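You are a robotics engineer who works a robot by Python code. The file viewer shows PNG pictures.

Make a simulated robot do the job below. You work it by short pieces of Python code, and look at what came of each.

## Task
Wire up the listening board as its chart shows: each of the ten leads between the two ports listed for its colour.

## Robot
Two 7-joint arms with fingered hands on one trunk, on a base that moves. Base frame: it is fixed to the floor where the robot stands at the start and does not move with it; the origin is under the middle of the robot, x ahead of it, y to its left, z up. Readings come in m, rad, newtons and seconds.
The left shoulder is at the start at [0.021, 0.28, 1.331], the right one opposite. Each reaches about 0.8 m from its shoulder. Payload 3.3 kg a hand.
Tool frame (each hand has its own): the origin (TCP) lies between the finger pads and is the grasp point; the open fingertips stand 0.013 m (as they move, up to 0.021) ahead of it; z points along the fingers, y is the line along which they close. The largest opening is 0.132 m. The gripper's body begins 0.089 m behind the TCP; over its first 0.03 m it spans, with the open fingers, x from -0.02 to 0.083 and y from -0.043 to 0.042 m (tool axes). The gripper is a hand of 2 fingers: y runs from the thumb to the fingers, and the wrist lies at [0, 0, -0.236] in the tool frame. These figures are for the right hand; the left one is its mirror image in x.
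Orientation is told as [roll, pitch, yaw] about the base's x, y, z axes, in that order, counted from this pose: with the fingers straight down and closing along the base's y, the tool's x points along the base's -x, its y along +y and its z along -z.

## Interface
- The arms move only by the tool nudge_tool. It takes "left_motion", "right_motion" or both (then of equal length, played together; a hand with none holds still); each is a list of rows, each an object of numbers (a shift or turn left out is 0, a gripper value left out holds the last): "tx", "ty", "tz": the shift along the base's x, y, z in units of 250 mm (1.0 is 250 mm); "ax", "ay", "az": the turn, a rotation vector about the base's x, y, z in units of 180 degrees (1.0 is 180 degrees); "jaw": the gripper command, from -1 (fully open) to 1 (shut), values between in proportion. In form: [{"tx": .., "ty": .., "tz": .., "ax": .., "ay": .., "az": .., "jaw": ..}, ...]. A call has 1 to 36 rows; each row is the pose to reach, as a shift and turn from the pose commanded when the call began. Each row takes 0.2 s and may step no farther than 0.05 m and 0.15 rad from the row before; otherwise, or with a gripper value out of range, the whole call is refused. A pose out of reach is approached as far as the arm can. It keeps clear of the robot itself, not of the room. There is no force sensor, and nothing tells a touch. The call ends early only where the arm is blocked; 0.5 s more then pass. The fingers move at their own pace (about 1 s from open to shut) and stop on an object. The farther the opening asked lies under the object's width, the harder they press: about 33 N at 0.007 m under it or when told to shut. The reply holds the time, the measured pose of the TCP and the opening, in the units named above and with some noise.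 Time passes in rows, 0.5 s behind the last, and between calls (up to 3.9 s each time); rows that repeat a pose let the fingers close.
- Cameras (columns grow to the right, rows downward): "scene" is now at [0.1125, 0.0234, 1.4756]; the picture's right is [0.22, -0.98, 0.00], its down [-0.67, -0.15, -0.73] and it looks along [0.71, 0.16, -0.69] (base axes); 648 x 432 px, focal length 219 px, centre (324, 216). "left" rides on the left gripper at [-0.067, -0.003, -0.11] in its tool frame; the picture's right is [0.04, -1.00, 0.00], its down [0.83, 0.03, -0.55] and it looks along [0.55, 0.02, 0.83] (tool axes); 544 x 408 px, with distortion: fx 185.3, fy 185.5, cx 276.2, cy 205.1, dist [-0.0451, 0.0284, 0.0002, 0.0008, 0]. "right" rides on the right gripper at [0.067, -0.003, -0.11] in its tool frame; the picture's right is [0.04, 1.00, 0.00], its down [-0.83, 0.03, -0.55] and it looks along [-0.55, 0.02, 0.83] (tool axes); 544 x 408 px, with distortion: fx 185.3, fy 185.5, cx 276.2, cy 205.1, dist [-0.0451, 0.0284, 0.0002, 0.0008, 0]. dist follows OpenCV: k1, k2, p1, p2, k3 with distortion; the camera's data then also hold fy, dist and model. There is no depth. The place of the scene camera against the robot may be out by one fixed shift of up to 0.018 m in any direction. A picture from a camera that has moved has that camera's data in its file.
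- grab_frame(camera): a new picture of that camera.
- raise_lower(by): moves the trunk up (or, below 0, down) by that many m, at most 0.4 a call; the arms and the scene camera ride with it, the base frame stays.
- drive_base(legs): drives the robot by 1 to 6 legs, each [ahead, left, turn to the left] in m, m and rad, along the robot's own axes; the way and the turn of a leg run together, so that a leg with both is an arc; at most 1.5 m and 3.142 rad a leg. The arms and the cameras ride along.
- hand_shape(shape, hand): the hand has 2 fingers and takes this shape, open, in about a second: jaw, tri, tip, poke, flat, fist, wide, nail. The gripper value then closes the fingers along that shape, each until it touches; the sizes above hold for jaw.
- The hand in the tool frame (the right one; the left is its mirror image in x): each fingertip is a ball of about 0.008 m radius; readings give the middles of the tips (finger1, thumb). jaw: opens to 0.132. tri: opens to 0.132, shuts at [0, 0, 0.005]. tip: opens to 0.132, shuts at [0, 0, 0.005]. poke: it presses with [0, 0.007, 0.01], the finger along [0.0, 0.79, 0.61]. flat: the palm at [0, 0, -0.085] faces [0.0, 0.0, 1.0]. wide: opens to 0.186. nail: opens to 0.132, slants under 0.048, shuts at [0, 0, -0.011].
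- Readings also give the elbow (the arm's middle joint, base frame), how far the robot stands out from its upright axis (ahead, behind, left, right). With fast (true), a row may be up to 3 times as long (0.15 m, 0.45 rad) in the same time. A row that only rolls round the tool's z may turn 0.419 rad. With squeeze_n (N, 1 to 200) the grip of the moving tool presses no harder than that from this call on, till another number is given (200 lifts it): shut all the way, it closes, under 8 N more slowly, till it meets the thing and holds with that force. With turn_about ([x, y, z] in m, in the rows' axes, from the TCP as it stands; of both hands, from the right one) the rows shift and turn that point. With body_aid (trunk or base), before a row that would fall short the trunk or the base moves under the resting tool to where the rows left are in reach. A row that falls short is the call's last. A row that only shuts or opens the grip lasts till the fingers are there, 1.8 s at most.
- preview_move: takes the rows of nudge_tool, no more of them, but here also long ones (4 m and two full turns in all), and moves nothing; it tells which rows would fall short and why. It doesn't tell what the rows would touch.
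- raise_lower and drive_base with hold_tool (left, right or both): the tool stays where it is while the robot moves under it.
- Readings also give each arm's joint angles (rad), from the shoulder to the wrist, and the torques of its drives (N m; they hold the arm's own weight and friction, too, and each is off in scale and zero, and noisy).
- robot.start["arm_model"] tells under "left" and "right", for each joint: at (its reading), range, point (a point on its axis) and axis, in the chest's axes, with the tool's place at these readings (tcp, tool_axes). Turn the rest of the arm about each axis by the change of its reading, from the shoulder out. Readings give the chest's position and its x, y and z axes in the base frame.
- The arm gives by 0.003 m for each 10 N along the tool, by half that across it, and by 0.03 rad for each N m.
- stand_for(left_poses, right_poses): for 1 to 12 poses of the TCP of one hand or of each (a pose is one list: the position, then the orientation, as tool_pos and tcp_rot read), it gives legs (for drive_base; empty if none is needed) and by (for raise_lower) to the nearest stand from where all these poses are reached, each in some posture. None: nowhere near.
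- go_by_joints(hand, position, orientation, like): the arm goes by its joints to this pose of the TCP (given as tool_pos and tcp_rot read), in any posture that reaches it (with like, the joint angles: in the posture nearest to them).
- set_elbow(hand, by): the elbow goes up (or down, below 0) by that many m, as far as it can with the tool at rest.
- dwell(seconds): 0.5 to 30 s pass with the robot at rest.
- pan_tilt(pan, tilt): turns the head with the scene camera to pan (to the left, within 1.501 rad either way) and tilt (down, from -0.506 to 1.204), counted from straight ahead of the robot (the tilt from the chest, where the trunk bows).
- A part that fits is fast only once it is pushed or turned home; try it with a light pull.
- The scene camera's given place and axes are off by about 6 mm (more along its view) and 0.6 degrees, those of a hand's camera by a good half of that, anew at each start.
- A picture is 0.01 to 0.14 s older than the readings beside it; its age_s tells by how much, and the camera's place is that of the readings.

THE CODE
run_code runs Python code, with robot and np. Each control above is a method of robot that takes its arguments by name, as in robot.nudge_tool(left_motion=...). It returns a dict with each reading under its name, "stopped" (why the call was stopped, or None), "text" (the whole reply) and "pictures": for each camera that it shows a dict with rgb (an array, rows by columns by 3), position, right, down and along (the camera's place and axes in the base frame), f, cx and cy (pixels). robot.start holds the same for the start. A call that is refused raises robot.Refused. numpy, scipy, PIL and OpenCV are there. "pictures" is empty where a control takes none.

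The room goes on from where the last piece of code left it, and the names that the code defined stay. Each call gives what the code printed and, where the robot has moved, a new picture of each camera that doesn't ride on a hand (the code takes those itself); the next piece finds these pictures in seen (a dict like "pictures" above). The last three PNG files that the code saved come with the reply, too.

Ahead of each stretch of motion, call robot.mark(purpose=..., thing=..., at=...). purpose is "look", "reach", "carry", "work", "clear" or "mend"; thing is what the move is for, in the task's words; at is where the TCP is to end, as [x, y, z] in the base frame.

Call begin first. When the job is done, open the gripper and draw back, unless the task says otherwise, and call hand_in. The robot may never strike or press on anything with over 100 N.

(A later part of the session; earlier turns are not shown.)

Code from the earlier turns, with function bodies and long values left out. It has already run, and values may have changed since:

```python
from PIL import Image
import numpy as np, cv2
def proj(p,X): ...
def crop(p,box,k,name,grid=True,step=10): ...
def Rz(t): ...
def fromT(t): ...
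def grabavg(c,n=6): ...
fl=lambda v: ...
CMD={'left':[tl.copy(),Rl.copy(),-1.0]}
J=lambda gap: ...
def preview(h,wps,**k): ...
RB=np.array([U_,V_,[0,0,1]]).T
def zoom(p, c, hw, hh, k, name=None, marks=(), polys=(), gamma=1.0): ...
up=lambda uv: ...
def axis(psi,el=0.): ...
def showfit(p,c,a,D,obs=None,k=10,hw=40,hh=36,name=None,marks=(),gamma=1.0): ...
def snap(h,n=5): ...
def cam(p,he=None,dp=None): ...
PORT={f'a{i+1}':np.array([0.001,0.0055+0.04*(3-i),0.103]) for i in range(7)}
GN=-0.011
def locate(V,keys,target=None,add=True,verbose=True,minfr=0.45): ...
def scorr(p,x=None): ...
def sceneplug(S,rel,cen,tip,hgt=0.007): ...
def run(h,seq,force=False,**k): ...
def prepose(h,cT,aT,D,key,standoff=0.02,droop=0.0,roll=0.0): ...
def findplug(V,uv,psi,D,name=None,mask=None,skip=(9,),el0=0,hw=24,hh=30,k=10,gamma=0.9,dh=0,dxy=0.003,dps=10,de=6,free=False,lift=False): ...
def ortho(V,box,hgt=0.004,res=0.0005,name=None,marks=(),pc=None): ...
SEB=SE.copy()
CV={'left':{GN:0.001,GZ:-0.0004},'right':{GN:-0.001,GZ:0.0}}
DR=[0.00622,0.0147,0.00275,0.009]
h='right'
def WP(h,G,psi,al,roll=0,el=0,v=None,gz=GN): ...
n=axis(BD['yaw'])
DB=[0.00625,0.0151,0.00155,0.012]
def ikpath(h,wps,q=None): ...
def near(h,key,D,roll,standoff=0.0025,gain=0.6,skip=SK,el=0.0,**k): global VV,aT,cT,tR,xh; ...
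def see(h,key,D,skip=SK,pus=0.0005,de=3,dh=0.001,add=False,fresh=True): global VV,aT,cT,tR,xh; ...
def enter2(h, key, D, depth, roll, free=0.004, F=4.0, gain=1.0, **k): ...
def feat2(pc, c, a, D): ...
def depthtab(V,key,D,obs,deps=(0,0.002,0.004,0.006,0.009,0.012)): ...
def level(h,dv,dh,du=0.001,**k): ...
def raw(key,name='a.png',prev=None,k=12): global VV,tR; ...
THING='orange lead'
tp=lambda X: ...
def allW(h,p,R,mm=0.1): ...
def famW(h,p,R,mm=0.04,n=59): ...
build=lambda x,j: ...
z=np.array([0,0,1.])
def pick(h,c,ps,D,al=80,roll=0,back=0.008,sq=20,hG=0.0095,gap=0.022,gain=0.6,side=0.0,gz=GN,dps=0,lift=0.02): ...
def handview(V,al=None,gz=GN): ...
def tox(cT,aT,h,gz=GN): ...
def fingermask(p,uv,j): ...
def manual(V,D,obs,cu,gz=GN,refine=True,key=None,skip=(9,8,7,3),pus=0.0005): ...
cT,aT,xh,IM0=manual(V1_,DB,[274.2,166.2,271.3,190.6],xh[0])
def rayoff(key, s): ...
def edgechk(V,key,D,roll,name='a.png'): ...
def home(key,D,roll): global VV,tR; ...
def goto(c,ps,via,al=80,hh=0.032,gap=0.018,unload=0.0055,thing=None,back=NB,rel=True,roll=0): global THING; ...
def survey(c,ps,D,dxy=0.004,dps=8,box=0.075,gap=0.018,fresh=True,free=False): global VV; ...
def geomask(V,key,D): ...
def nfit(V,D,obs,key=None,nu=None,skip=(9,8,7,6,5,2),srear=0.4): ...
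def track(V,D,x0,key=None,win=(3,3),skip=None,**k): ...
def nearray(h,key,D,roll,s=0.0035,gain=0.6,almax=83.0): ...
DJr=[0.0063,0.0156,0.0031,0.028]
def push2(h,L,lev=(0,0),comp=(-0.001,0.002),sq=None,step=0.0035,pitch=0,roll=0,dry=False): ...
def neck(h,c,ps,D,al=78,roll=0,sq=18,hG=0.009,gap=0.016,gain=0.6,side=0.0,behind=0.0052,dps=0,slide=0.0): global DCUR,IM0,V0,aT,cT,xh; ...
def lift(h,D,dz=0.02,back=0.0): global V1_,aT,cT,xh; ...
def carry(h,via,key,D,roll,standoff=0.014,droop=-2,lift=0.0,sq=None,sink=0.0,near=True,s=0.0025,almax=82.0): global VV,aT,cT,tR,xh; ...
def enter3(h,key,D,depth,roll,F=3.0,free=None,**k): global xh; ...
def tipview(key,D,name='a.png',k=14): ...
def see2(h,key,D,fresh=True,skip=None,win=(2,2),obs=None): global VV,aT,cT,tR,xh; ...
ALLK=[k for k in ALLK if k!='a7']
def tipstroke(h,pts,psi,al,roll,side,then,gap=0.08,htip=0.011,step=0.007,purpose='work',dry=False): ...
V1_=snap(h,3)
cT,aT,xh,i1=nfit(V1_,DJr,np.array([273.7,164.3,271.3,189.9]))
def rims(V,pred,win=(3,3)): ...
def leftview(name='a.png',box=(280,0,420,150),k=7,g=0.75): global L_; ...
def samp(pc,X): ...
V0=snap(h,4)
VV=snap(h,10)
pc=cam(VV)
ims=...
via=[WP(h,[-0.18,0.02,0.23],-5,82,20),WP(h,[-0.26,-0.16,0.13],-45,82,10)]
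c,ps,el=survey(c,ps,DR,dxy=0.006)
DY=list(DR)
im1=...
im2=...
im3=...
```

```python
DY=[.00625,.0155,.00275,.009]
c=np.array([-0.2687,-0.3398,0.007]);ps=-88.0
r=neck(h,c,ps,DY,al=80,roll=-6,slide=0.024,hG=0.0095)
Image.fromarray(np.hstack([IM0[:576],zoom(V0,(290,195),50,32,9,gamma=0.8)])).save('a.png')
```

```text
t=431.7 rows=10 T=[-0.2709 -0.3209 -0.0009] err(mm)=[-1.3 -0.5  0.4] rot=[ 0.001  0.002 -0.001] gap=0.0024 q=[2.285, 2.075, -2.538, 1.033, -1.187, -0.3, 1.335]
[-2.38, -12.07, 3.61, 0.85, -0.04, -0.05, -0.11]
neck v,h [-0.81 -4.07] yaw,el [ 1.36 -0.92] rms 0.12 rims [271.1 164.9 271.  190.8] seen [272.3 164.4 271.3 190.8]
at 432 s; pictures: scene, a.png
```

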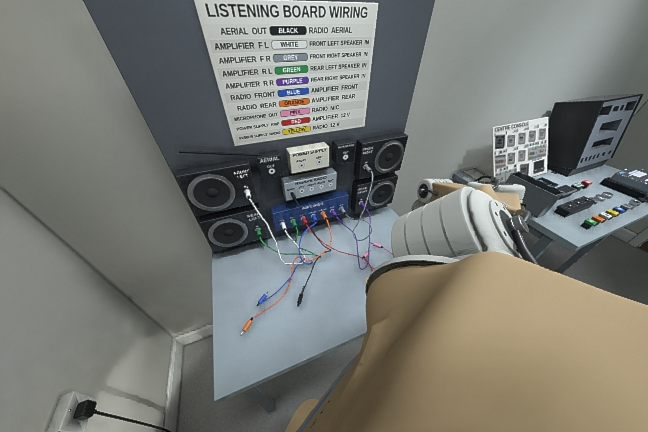

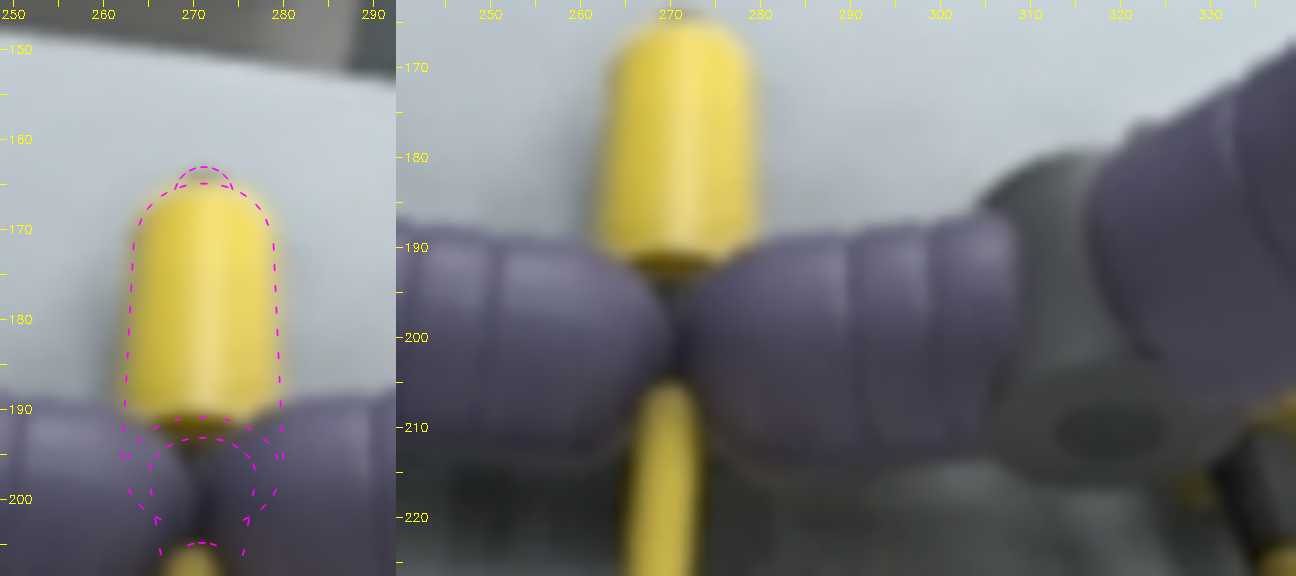

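```python
ROLL=20
via=[WP(h,[-0.265,-0.285,0.06],-78,80,-2),WP(h,[-0.25,-0.15,0.14],-42,80,10),WP(h,[-0.15,0.01,0.225],-6,80,20)]
pw,Rw=prepose(h,cT,aT,DY,'r2',0.014,droop=-2,roll=np.radians(ROLL))
p,R,_=CMD[h]
ikpath(h,via+[(pw,Rw),(pw+0.03*n,Rw)]);print(preview(h,[(p+[0,0,0.016],R,None)]+via+[(pw,Rw,None),(pw+0.03*n,Rw,None)])['text'][:300])
```

```text
[-0.265 -0.287  0.049] [ 1.82  2.07 -2.24  1.51 -1.12 -0.26  1.52] margin 0.32 elbow [-0.44 -0.26  0.45]
[-0.247 -0.15   0.129] [ 1.54  2.18 -1.87  2.16 -1.06 -0.29  1.35] margin 0.36 elbow [-0.47 -0.27  0.49]
[-0.148  0.013  0.215] [ 1.43  1.76 -1.41  1.97 -1.18  0.06  1.07] margin 0.29 elbow [-0.36 -0.22  0.5 ]
[-0.06   0.043  0.22 ] [ 1.59  1.48 -1.52  1.51 -1.23  0.09  0.81] margin 0.24 elbow [-0.3  -0.17  0.49]
[-0.03   0.043  0.22 ] [ 1.78  1.38 -1.76  1.31 -1.19  0.17  0.72] margin 0.28 elbow [-0.28 -0.14  0.5 ]
every row is in reach
right fingertips at the last pose, as now bent (base frame): [[0.909, 0.186, 0.972], [0.904, 0.172, 0.967]]
at 432 s; pictures: scene
```

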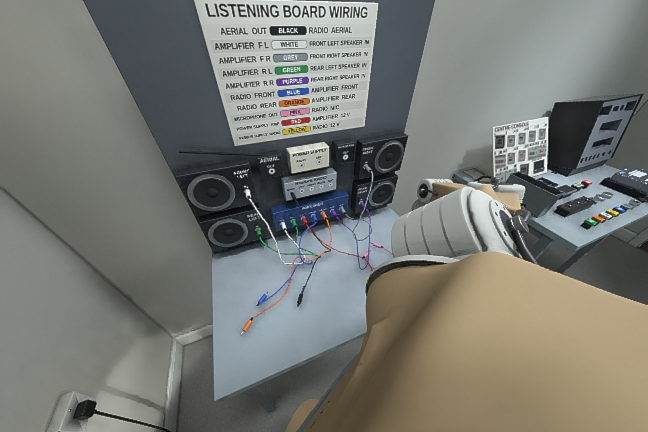

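```python
carry(h,via,'r2',DY,ROLL,lift=0.016,near=False)
```

```text
t=437.4 rows=21 T=[-0.059   0.04    0.2264] err(mm)=[ 1.  -0.6 -0.3] rot=[ 0.002  0.001 -0.002] gap=0.0017 q=[1.632, 1.499, -1.527, 1.515, -1.26, 0.103, 0.792]
  r2 fr=0.62 d=[ 0.54 -1.28];  r3 fr=1.00 d=[ 0.08 -1.34];  aer fr=1.00 d=[ 0.96 -0.67];
neck v,h [-0.86 -4.01] yaw,el [0.35 1.55] rms 0.13 rims [271.9 163.6 271.1 191. ] seen [271.2 163.1 271.  191.1]
tip-port mm (u,v,h) [-12.47  -5.71   8.37] yaw,el [-2.53  3.74] tilt 66.6
actual-cmd [ 1.59 -1.5  -0.33]
at 437 s; pictures: scene, c.png, b.png
```

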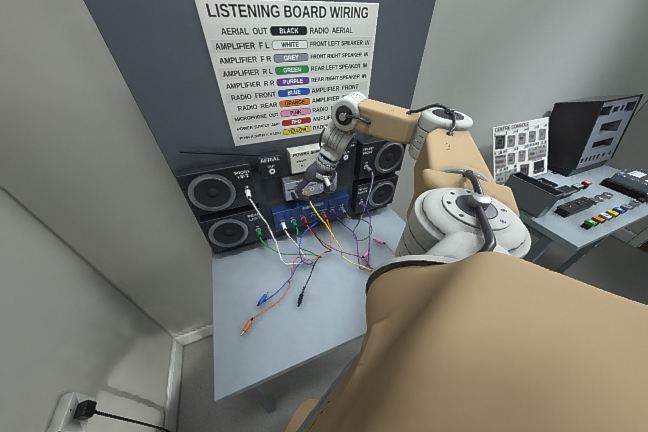

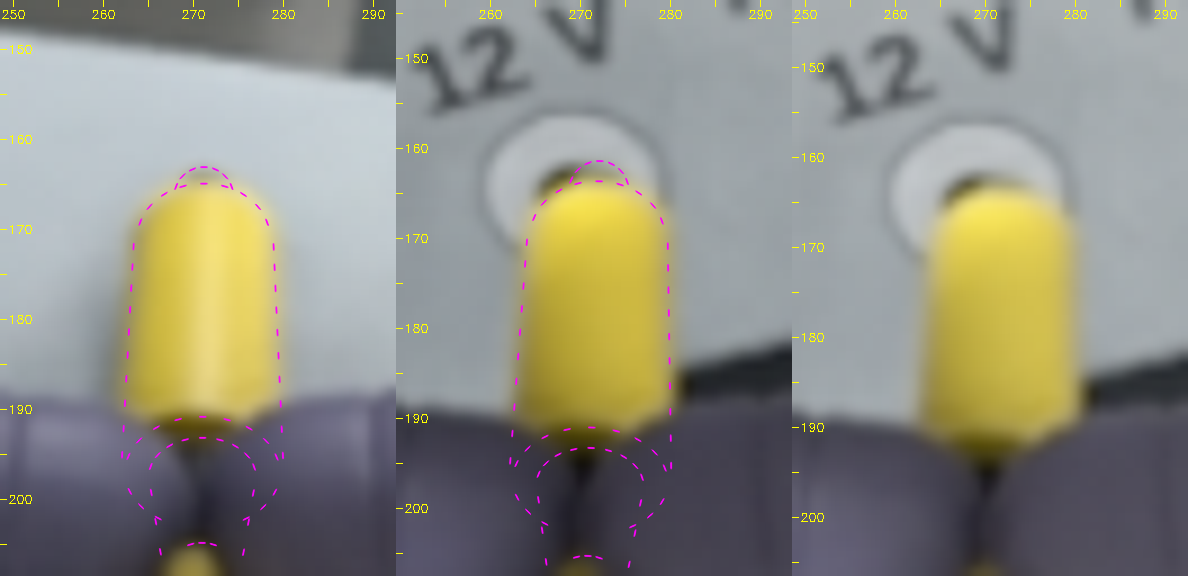

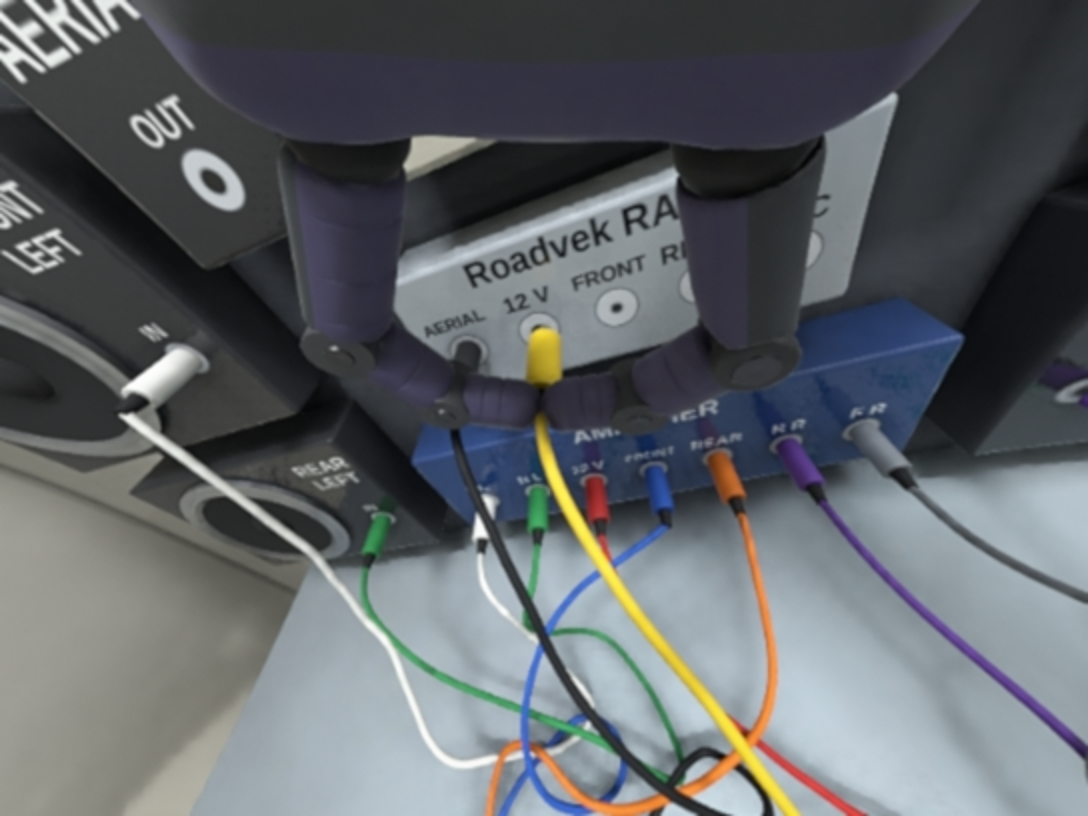

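```python
nearray(h,'r2',DY,ROLL,s=0.003,almax=82)
```

```text
t=438.2 rows=2 T=[-0.0501  0.0428  0.2253] err(mm)=[0.4 0.6 0.2] rot=[-0.     0.002 -0.001] gap=0.0017 q=[1.646, 1.395, -1.532, 1.3, -1.342, 0.18, 0.658]
wrist u -0.085
  r2 fr=0.65 d=[ 1. -1.];  r3 fr=1.00 d=[ 0.65 -0.96];  r5 fr=0.85 d=[ 0.45 -0.85];  aer fr=1.00 d=[ 1.75 -0.36];
neck v,h [-0.92 -3.99] yaw,el [0.08 1.5 ] rms 0.09 rims [272.2 163.6 271.2 191. ] seen [271.9 163.2 271.1 191. ]
tip-port mm (u,v,h) [-2.65 -1.47  4.04] yaw,el [-0.26 -0.2 ] tilt 68.5
actual-cmd [ 1.28 -0.66  0.06] tip ball px [272.3 164.8] hole px [272.4 165.1]
at 438 s; pictures: scene, a.png
```

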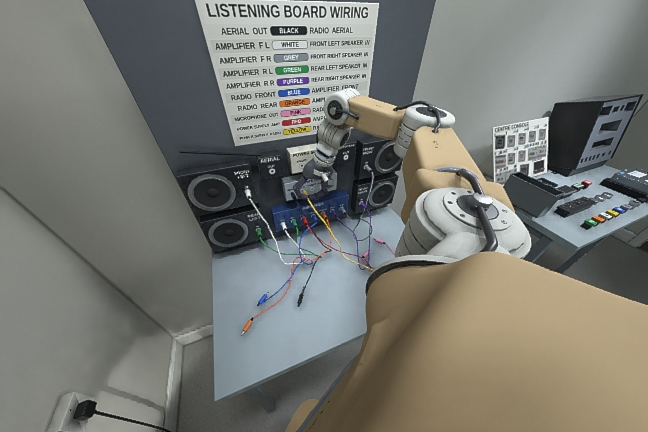

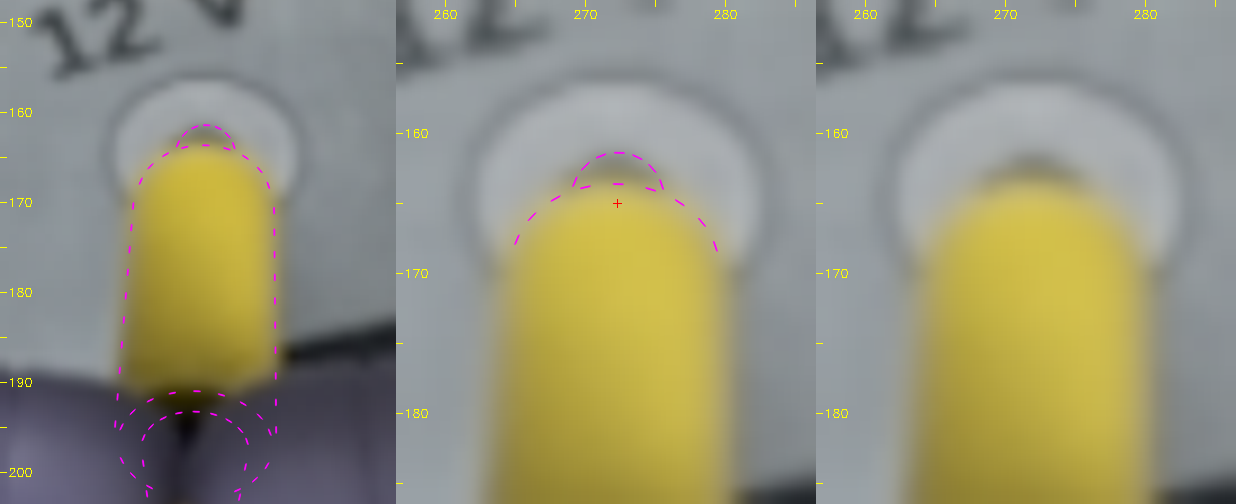

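```python
r=enter3(h,'r2',DY,0.0055,ROLL);see2(h,'r2',DY,win=(3,3))
```

```text
t=439.5 rows=5 T=[-0.0426  0.0451  0.2204] err(mm)=[-0.2  1.9 -1.1] rot=[-0.002  0.002 -0.002] gap=0.0016 q=[1.637, 1.365, -1.539, 1.248, -1.332, 0.187, 0.637]
[11.74, -0.51, 5.76, 0.19, 1.09, -0.11, -0.13]
  r2 fr=0.65 d=[ 0.49 -0.19];  r3 fr=1.00 d=[ 0.37 -0.35];  r5 fr=1.00 d=[ 0.59 -0.19];  aer fr=0.97 d=[ 0.76 -0.43];
neck v,h [-0.91 -4.24] yaw,el [-0.97  0.92] rms 0.05 rims [272.8 164.2 271.2 191.2] seen [272.  164.1 271.2 191.2]
tip-port mm (u,v,h) [ 3.71  0.57 -0.58] yaw,el [-1.11 -1.06] tilt 68.6
actual-cmd [-0.49  0.79 -0.13] tip ball px [273.1 165.5] hole px [273.6 165.5]
at 440 s; pictures: scene, a.png
```

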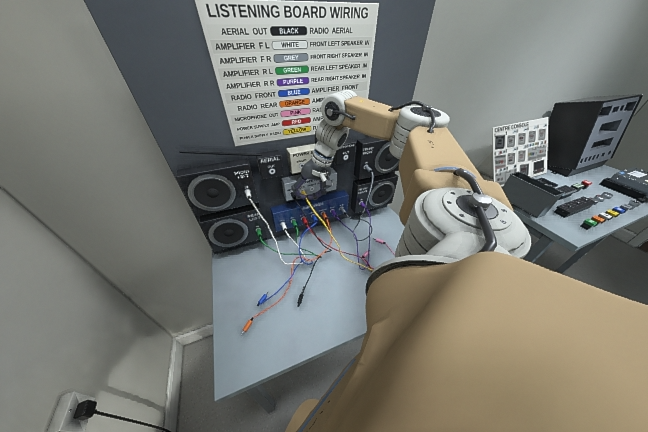

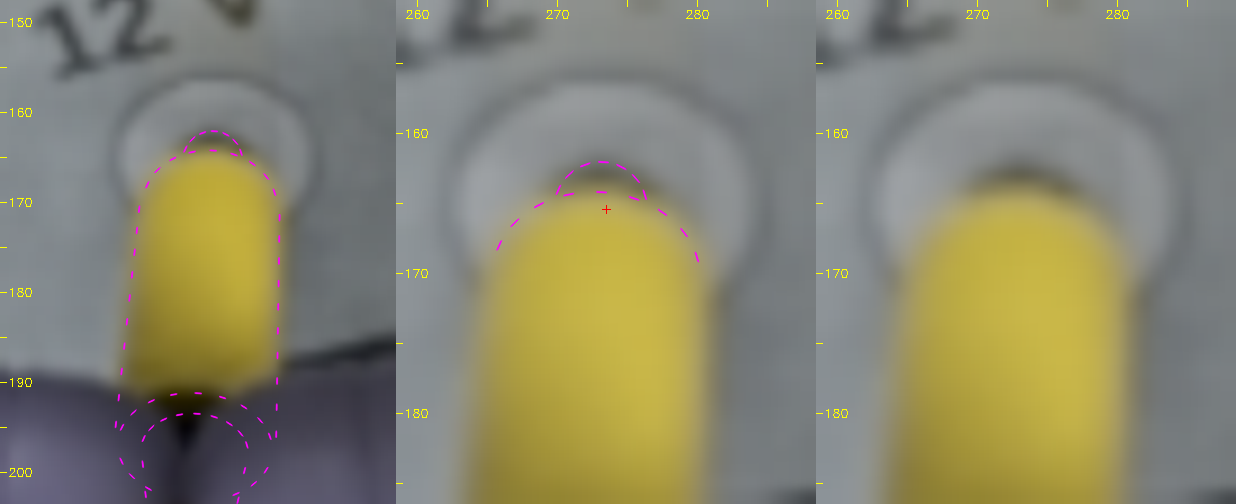

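```python
r=push2(h,0.0115,lev=(-0.0005,0),comp=(-0.001,0.002),sq=24,pitch=6,roll=ROLL)
if r is not None: home('r2',DY,ROLL)
```

```text
t=441.0 rows=4 T=[-0.0349  0.0426  0.2213] err(mm)=[-4.6  0.7 -2.3] rot=[-0.005  0.01   0.006] gap=0.0008 q=[1.6, 1.428, -1.527, 1.379, -1.223, 0.106, 0.709]
[14.39, 1.22, 8.27, -1.14, 2.7, -2.02, -0.05]
  r2 fr=0.62 d=[0.68 0.65];  r3 fr=1.00 d=[0.5 0.8];  r5 fr=1.00 d=[0.78 0.91];  aer fr=1.00 d=[0.95 0.6 ];
actual-cmd [-4.01  0.55 -3.44]
home pred [270.99 168.08 270.02 192.85] seen [167.  191.4] gap mm by front, rear rim [-1.6 -1.5]
at 441 s; pictures: scene, a.png
```

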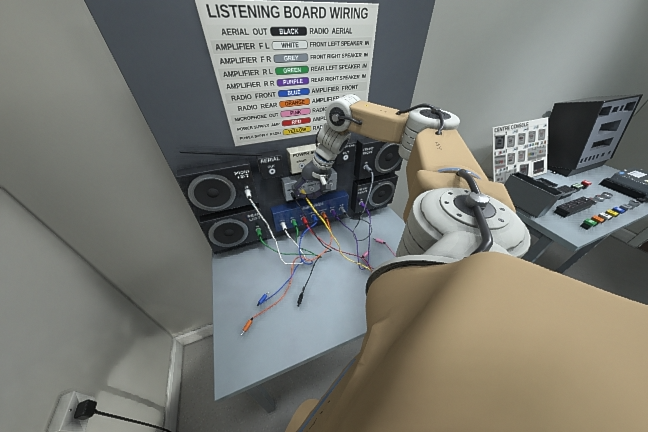

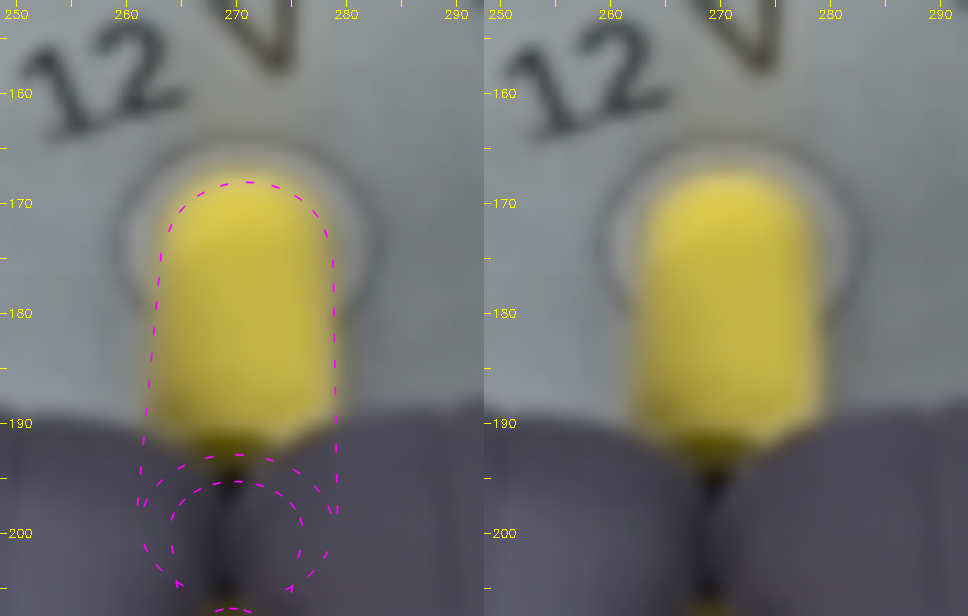

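```python
ALLK.remove('r2')
S=scorr(grabavg('scene',12),SEB);crop(S,(230,235,350,345),8,'a.png')
ortho(None,(-0.36,-0.04,0.0,0.36),hgt=0.005,res=0.0004,name='b.png',pc=S)
leftview('c.png',box=(305,0,385,130),k=9,g=0.75)
```

```text
at 441 s; pictures: a.png, b.png, c.png
```

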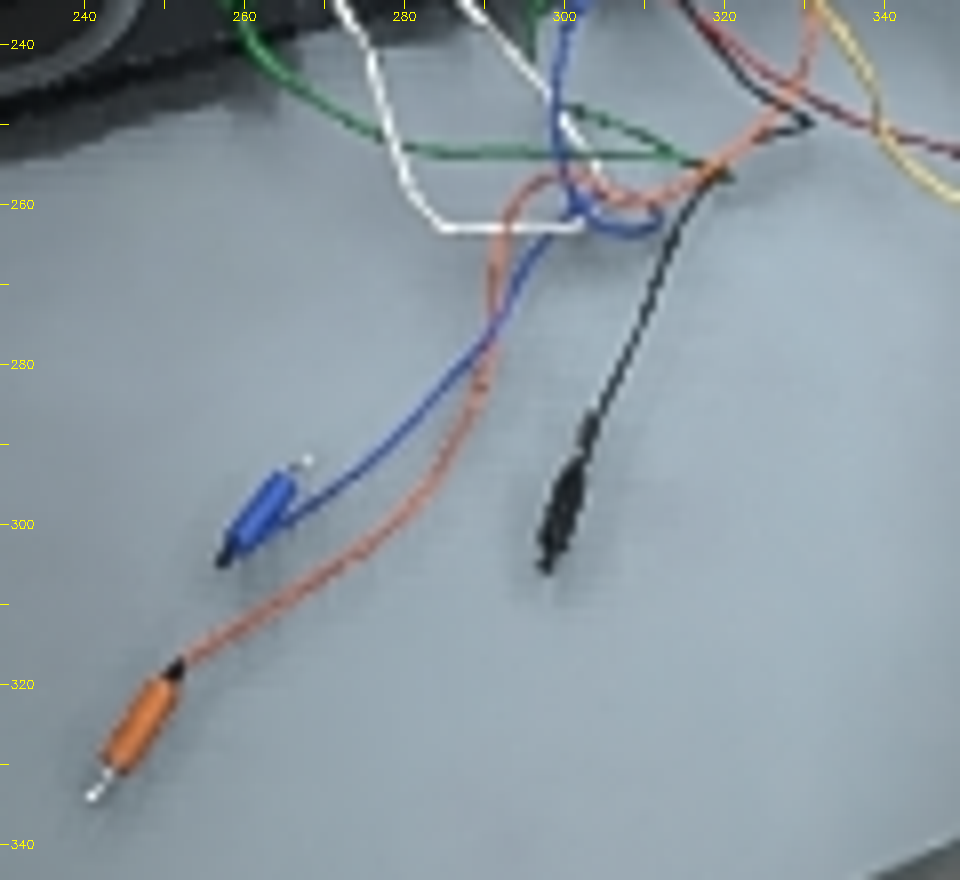

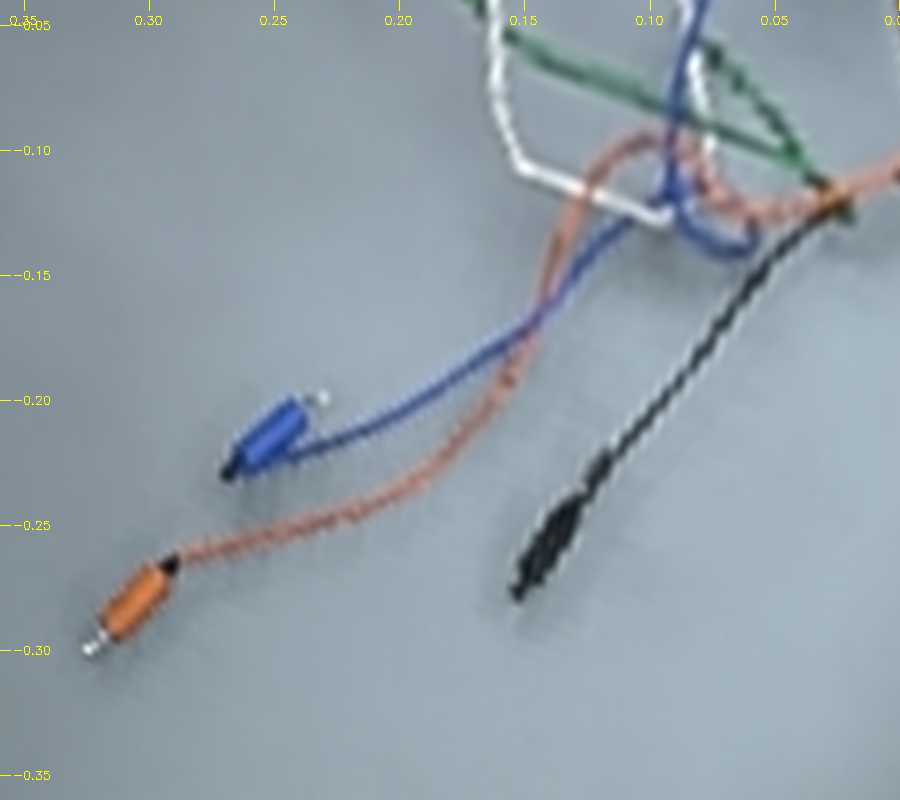

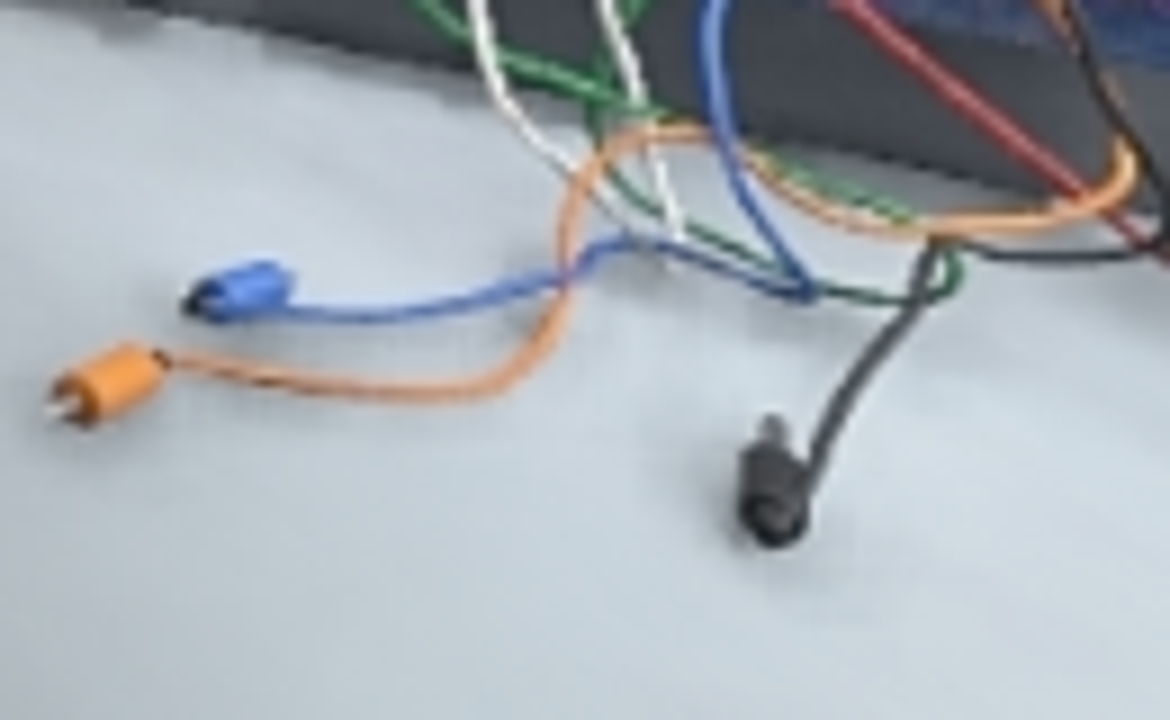

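```python
c,ps=sceneplug(S,(257.6,304.3),(262.3,298.2),(268.2,291.8))
def swing(c,ps,D,ps1,shift=(0,0),r0=0.036,r1=0.024,hh=0.0145,al=88,gap=0.017,m=None):
    ax=lambda p:np.array([np.cos(np.radians(p)),np.sin(np.radians(p)),0]);Jn=np.array(c)-(D[1]+0.011)*ax(ps);out=[]
    m=m or int(np.ceil(abs(np.radians(ps1-ps))/0.14))
    for s in np.linspace(0,1,m+1):
        p=ps+(ps1-ps)*s;t=np.clip(2*s-1,0,1);a=ax(p);l=np.array([-a[1],a[0],0])
        G=Jn+t*np.array([*shift,0])+(r0+(r1-r0)*t)*a-CV[h][GN]*l;G[2]=hh;w=WP(h,G,p,al);out.append((w[0],w[1],J(gap)))
    return out
sw=swing(c,ps,DB,90,shift=(0.02,0))
via=[WP(h,[-0.18,0.06,0.235],-5,82,18),WP(h,[-0.225,0.19,0.12],-35,86,6)]
hv=(sw[0][0]+0.02*z,sw[0][1],None)
ikpath(h,via+[hv]+sw[::4]+sw[-1:])
st=[(CMD[h][0]-0.035*CMD[h][1][:,2]-0.03*n,None,None)]
print(preview(h,st+via+[hv])['text'][:300]);print(preview(h,st+via+[hv]+sw[::3])['text'][:300])
```

```text
scene plug [-0.2148  0.2513  0.007 ] -51.8 len 0.0489
[-0.178  0.063  0.225] [ 1.44  1.65 -1.32  2.12 -1.31  0.02  1.3 ] margin 0.16 elbow [-0.33 -0.2   0.5 ]
[-0.224  0.19   0.109] [ 1.61  0.89 -1.95  1.94 -1.2  -0.24  2.33] margin 0.27 elbow [-0.23 -0.01  0.48]
[-0.208  0.244  0.024] [ 1.43  0.56 -2.03  1.35 -1.04 -0.04  2.43] margin 0.43 elbow [-0.25  0.09  0.44]
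[-0.208  0.244  0.004] [ 1.38  0.53 -2.03  1.28 -1.   -0.05  2.4 ] margin 0.47 elbow [-0.25  0.09  0.42]
[-0.197  0.26   0.004] [ 1.41  0.47 -2.13  1.21 -0.93  0.03  1.87] margin 0.44 elbow [-0.25  0.11  0.43]
[-0.195  0.28   0.004] [ 1.41  0.41 -2.14  1.15 -0.91  0.06  1.32] margin 0.42 elbow [-0.26  0.12  0.43]
[-0.201  0.294  0.004] [ 1.41  0.38 -2.14  1.12 -0.9   0.08  0.78] margin 0.43 elbow [-0.26  0.13  0.43]
[-0.209  0.298  0.004] [ 1.41  0.38 -2.14  1.14 -0.89  0.09  0.25] margin 0.43 elbow [-0.26  0.13  0.43]
[-0.212  0.296  0.004] [ 1.41  0.39 -2.14  1.15 -0.89  0.09 -0.02] margin 0.43 elbow [-0.26  0.13  0.43]
every row is in reach
right fingertips at the last pose, as now bent (base frame): [[0.797, 0.426, 0.773], [0.783, 0.42, 0.774]]
every row is in reach
right fingertips at the last pose, as now bent (base frame): [[0.791, 0.476, 0.753], [0.807, 0.472, 0.754]]
at 441 s; pictures: scene
```

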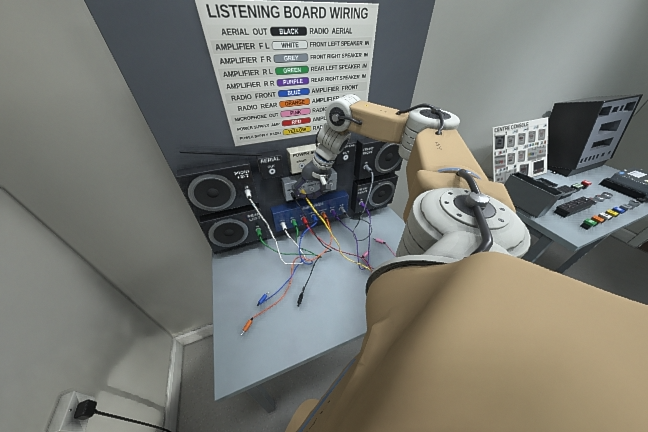

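```python
r=goto(c,ps,via,al=88,thing='blue lead',back=-0.008,hh=0.034)
c,ps,el=survey(c,ps,DB,dxy=0.006,dps=10)
```

```text
[-0.178  0.063  0.225] [ 1.44  1.65 -1.32  2.12 -1.31  0.02  1.3 ] margin 0.16 elbow [-0.33 -0.2   0.5 ]
[-0.224  0.19   0.109] [ 1.61  0.89 -1.95  1.94 -1.2  -0.24  2.33] margin 0.27 elbow [-0.23 -0.01  0.48]
[-0.209  0.245  0.023] [ 1.42  0.55 -2.03  1.35 -1.04 -0.05  2.43] margin 0.43 elbow [-0.25  0.09  0.44]
every row is in reach
t=446.6 rows=19 T=[-0.2085  0.2473  0.0232] err(mm)=[0.4 2.  0.2] rot=[0.001 0.    0.002] gap=0.0193 q=[1.328, 0.6, -1.808, 1.353, -1.171, -0.154, 2.358]
plug [-0.2158  0.2531  0.0073] psi,el [-48.4   2.1] [] rms 0.33 score 42.5
at 447 s; pictures: scene, a.png, b.png
```

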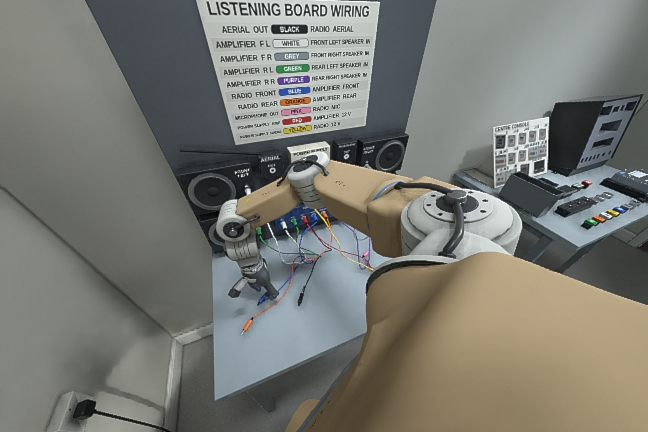

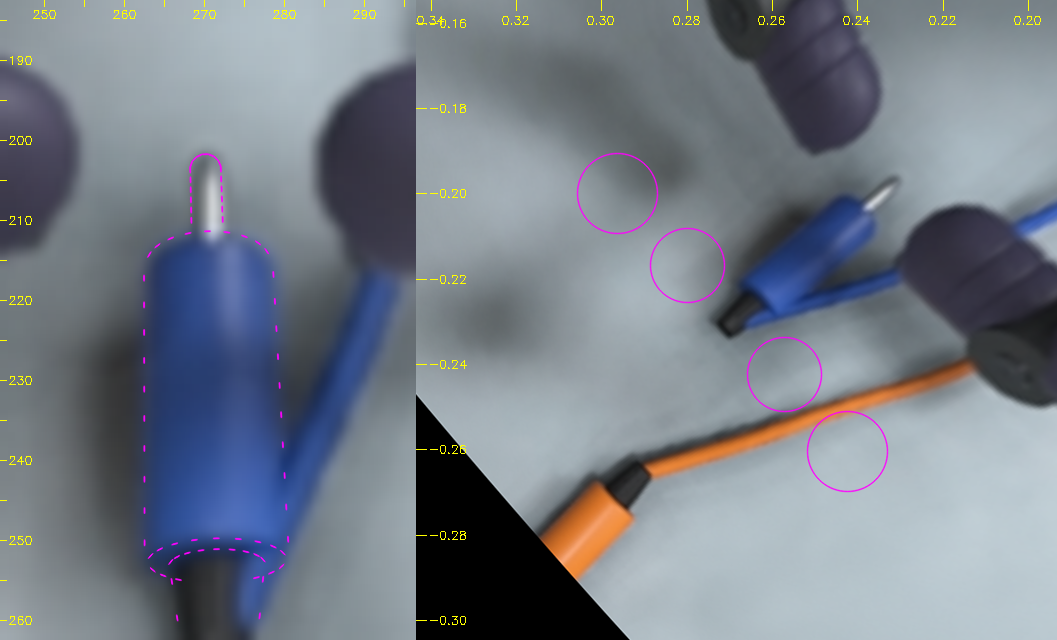

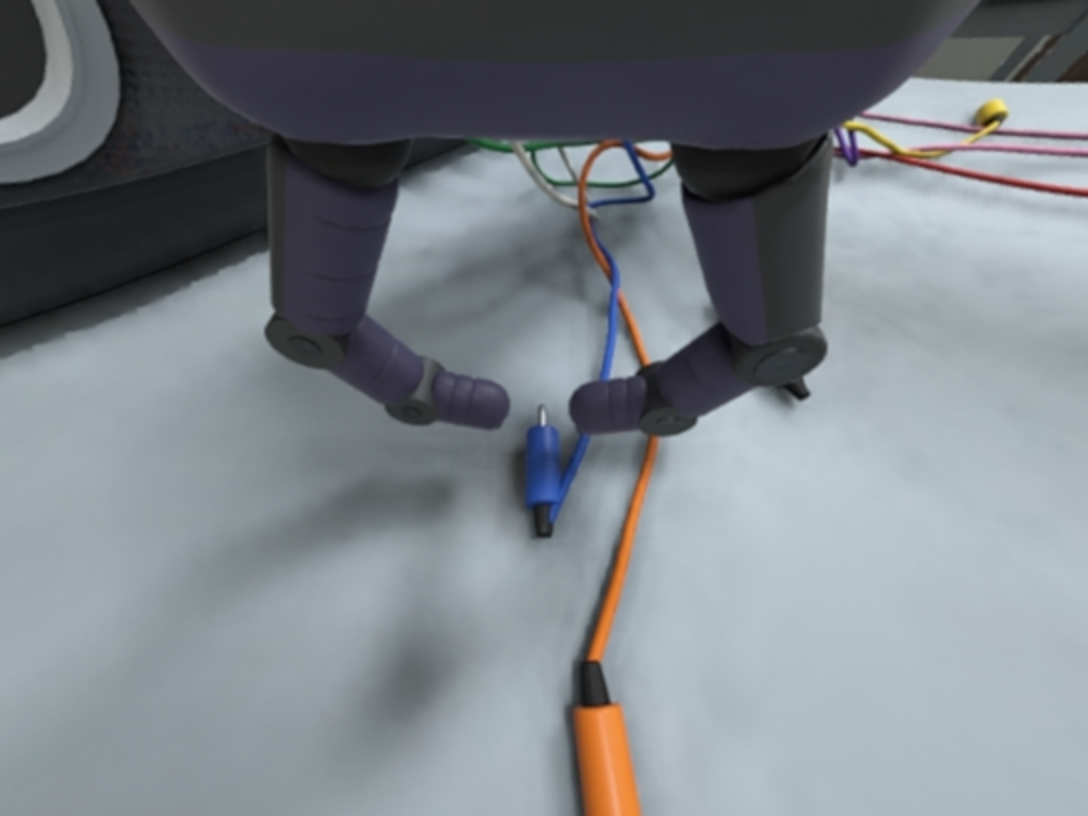

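```python
sw=swing(c,ps,DB,90,shift=(0.02,0),r0=0.035,hh=0.013)
err=VV['tool'][0]-CMD[h][0];err[2]=0
sw=[(p-0.6*err+z*0.003*np.clip(1-(i-2)/4,0,1),R,j) for i,(p,R,j) in enumerate(sw)]
seq=[(sw[0][0]+0.009*z,)+sw[0][1:],(sw[0][0]+0.002*z,)+sw[0][1:]]+sw
robot.mark(purpose='work',thing=THING,at=fl(sw[-1][0]));r=run(h,seq)
Jn=c-(DB[1]+0.011)*(RB.T@axis(np.radians(ps)))+[0.02,0,0];c=Jn+[0,DB[1]+0.011,0];ps=90
c,ps,el=survey(c,ps,DB,dxy=0.009,dps=16)
```

```text
t=451.2 rows=21 T=[-0.2139  0.2965  0.0021] err(mm)=[0.5 0.3 0.1] rot=[-0.003  0.004 -0.002] gap=0.0167 q=[1.464, 0.377, -2.25, 1.218, -0.813, 0.117, 0.066]
plug [-0.2186  0.2952  0.0069] psi,el [76.4 -0.6] [] rms 0.24 score 23.0
at 451 s; pictures: scene, a.png, b.png
```

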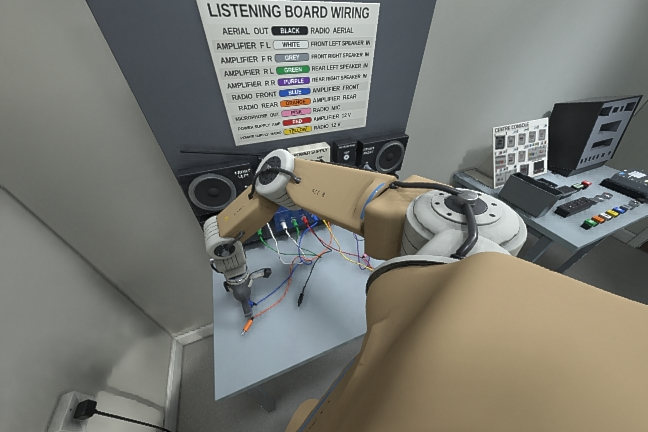

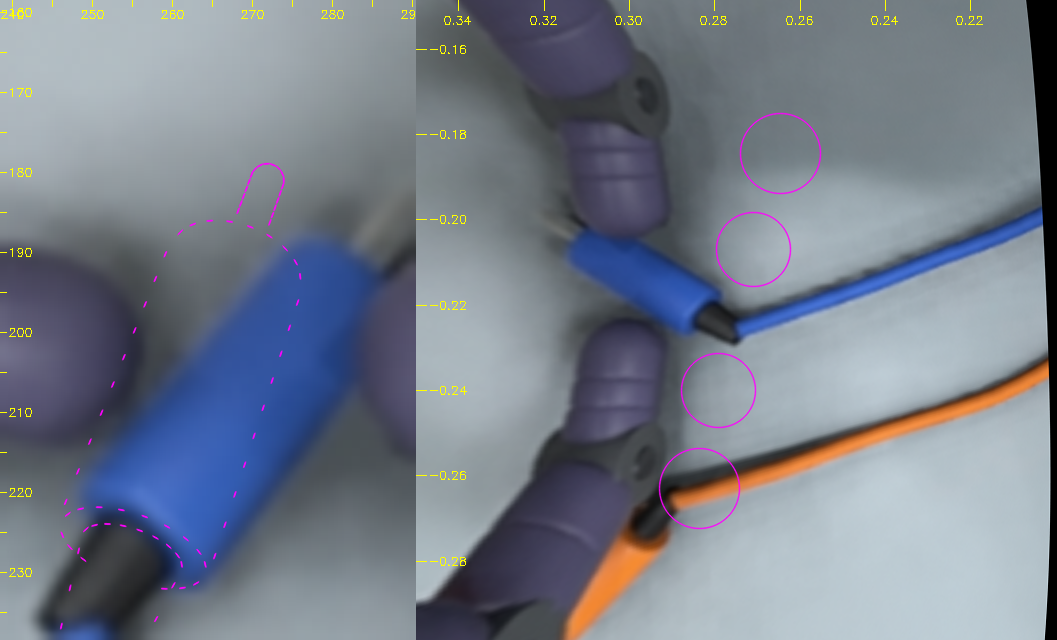

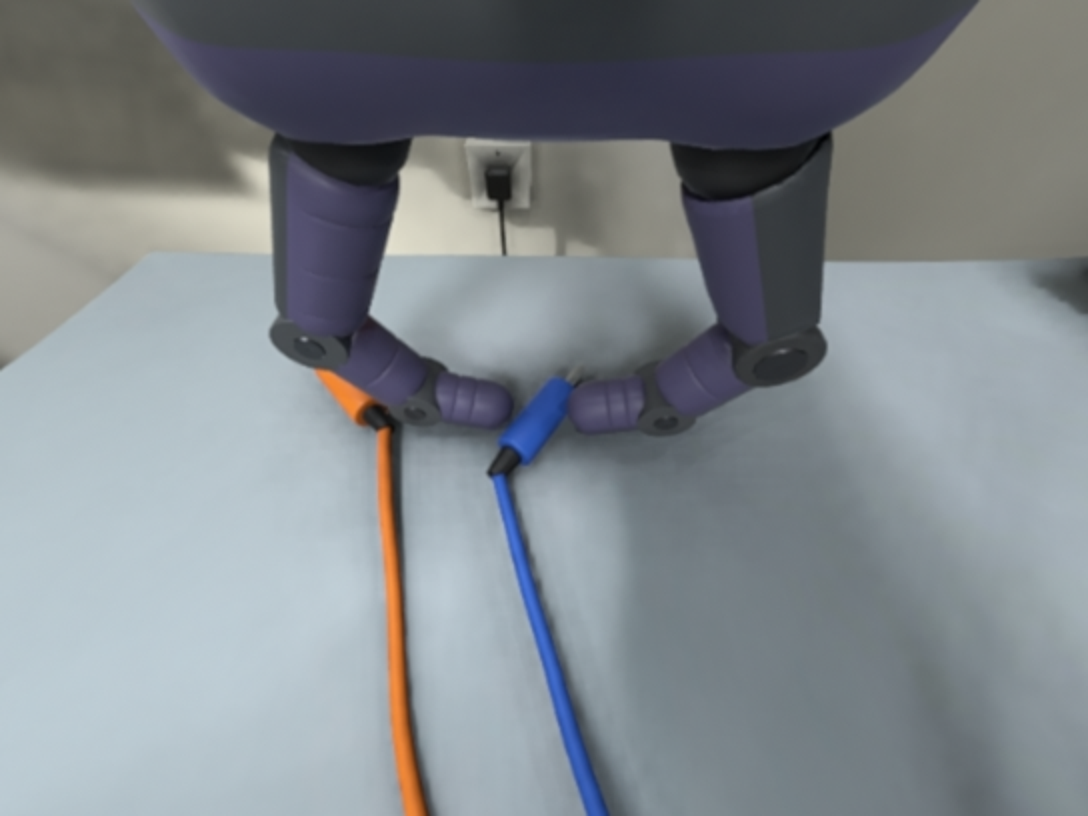

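```python
c,ps,el,im=findplug(VV,(268,210),60,DB,mask=fingermask,skip=(9,8),dxy=0.004,dps=8,de=1,k=8,hw=30,hh=36)
assert abs(ps-60)<8
r=neck(h,c,ps,DB,al=80,roll=5,hG=0.0093,dps=6)
Image.fromarray(np.hstack([im[:576],IM0[:576],zoom(V0,(271,195),30,32,9,gamma=0.8)])).save('a.png')
```

```text
plug [-0.2136  0.2942  0.0072] psi,el [57.1  1.7] [] rms 0.3 score 36.7
t=454.4 rows=8 T=[-0.2269  0.2798 -0.0003] err(mm)=[-1.1  0.4  1.2] rot=[-0.003  0.004 -0.001] gap=0.0017 q=[1.379, 0.632, -2.086, 1.456, -0.724, -0.093, 0.429]
[16.67, 1.17, 3.88, 0.49, 0.29, 0.12, -0.1]
neck v,h [ 2.62 -5.77] yaw,el [-9.63  8.18] rms 0.3 rims [274.  163.5 266.2 193.3] seen [274.2 163.2 269.1 193.4]
at 454 s; pictures: scene, a.png
```

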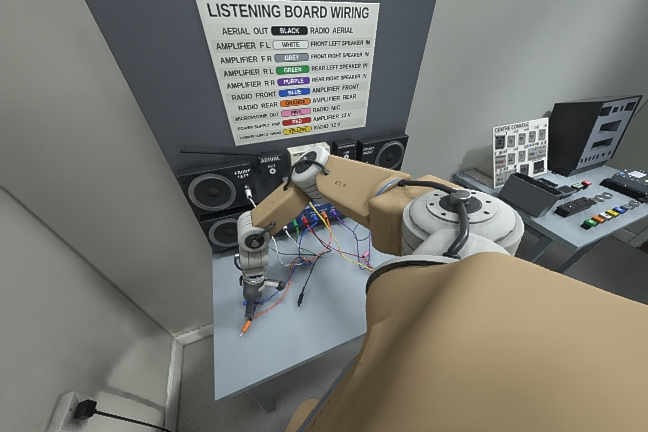

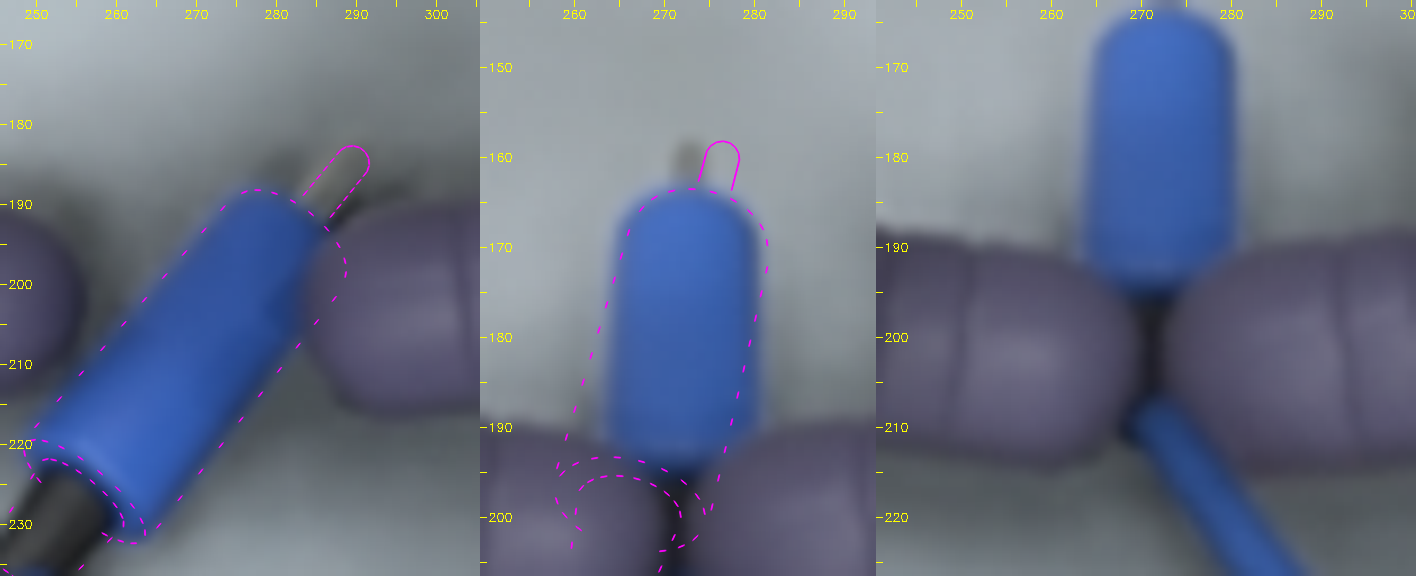

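```python
cT,aT,xh,IM0=nfit(V0,DB,np.array([272.6,163.4,271.5,193.4]))
lift(h,DB,0.02)
```

```text
neck v,h [-1.3  -5.38] yaw,el [0.24 6.74] rms 0.08 rims [272.6 163.4 271.7 193.1] seen [272.6 163.4 271.5 193.4]
t=455.6 rows=3 T=[-0.2259  0.2814  0.0206] err(mm)=[-0.   2.   2.1] rot=[-0.003  0.004 -0.001] gap=0.0003 q=[1.426, 0.658, -2.068, 1.515, -0.773, -0.094, 0.452]
neck v,h [-1.12 -6.17] yaw,el [-0.85  5.54] rms 0.13 rims [273.  164.8 271.4 193.8] seen [272.6 164.5 271.7 194.9]
at 456 s; pictures: scene, a.png
```

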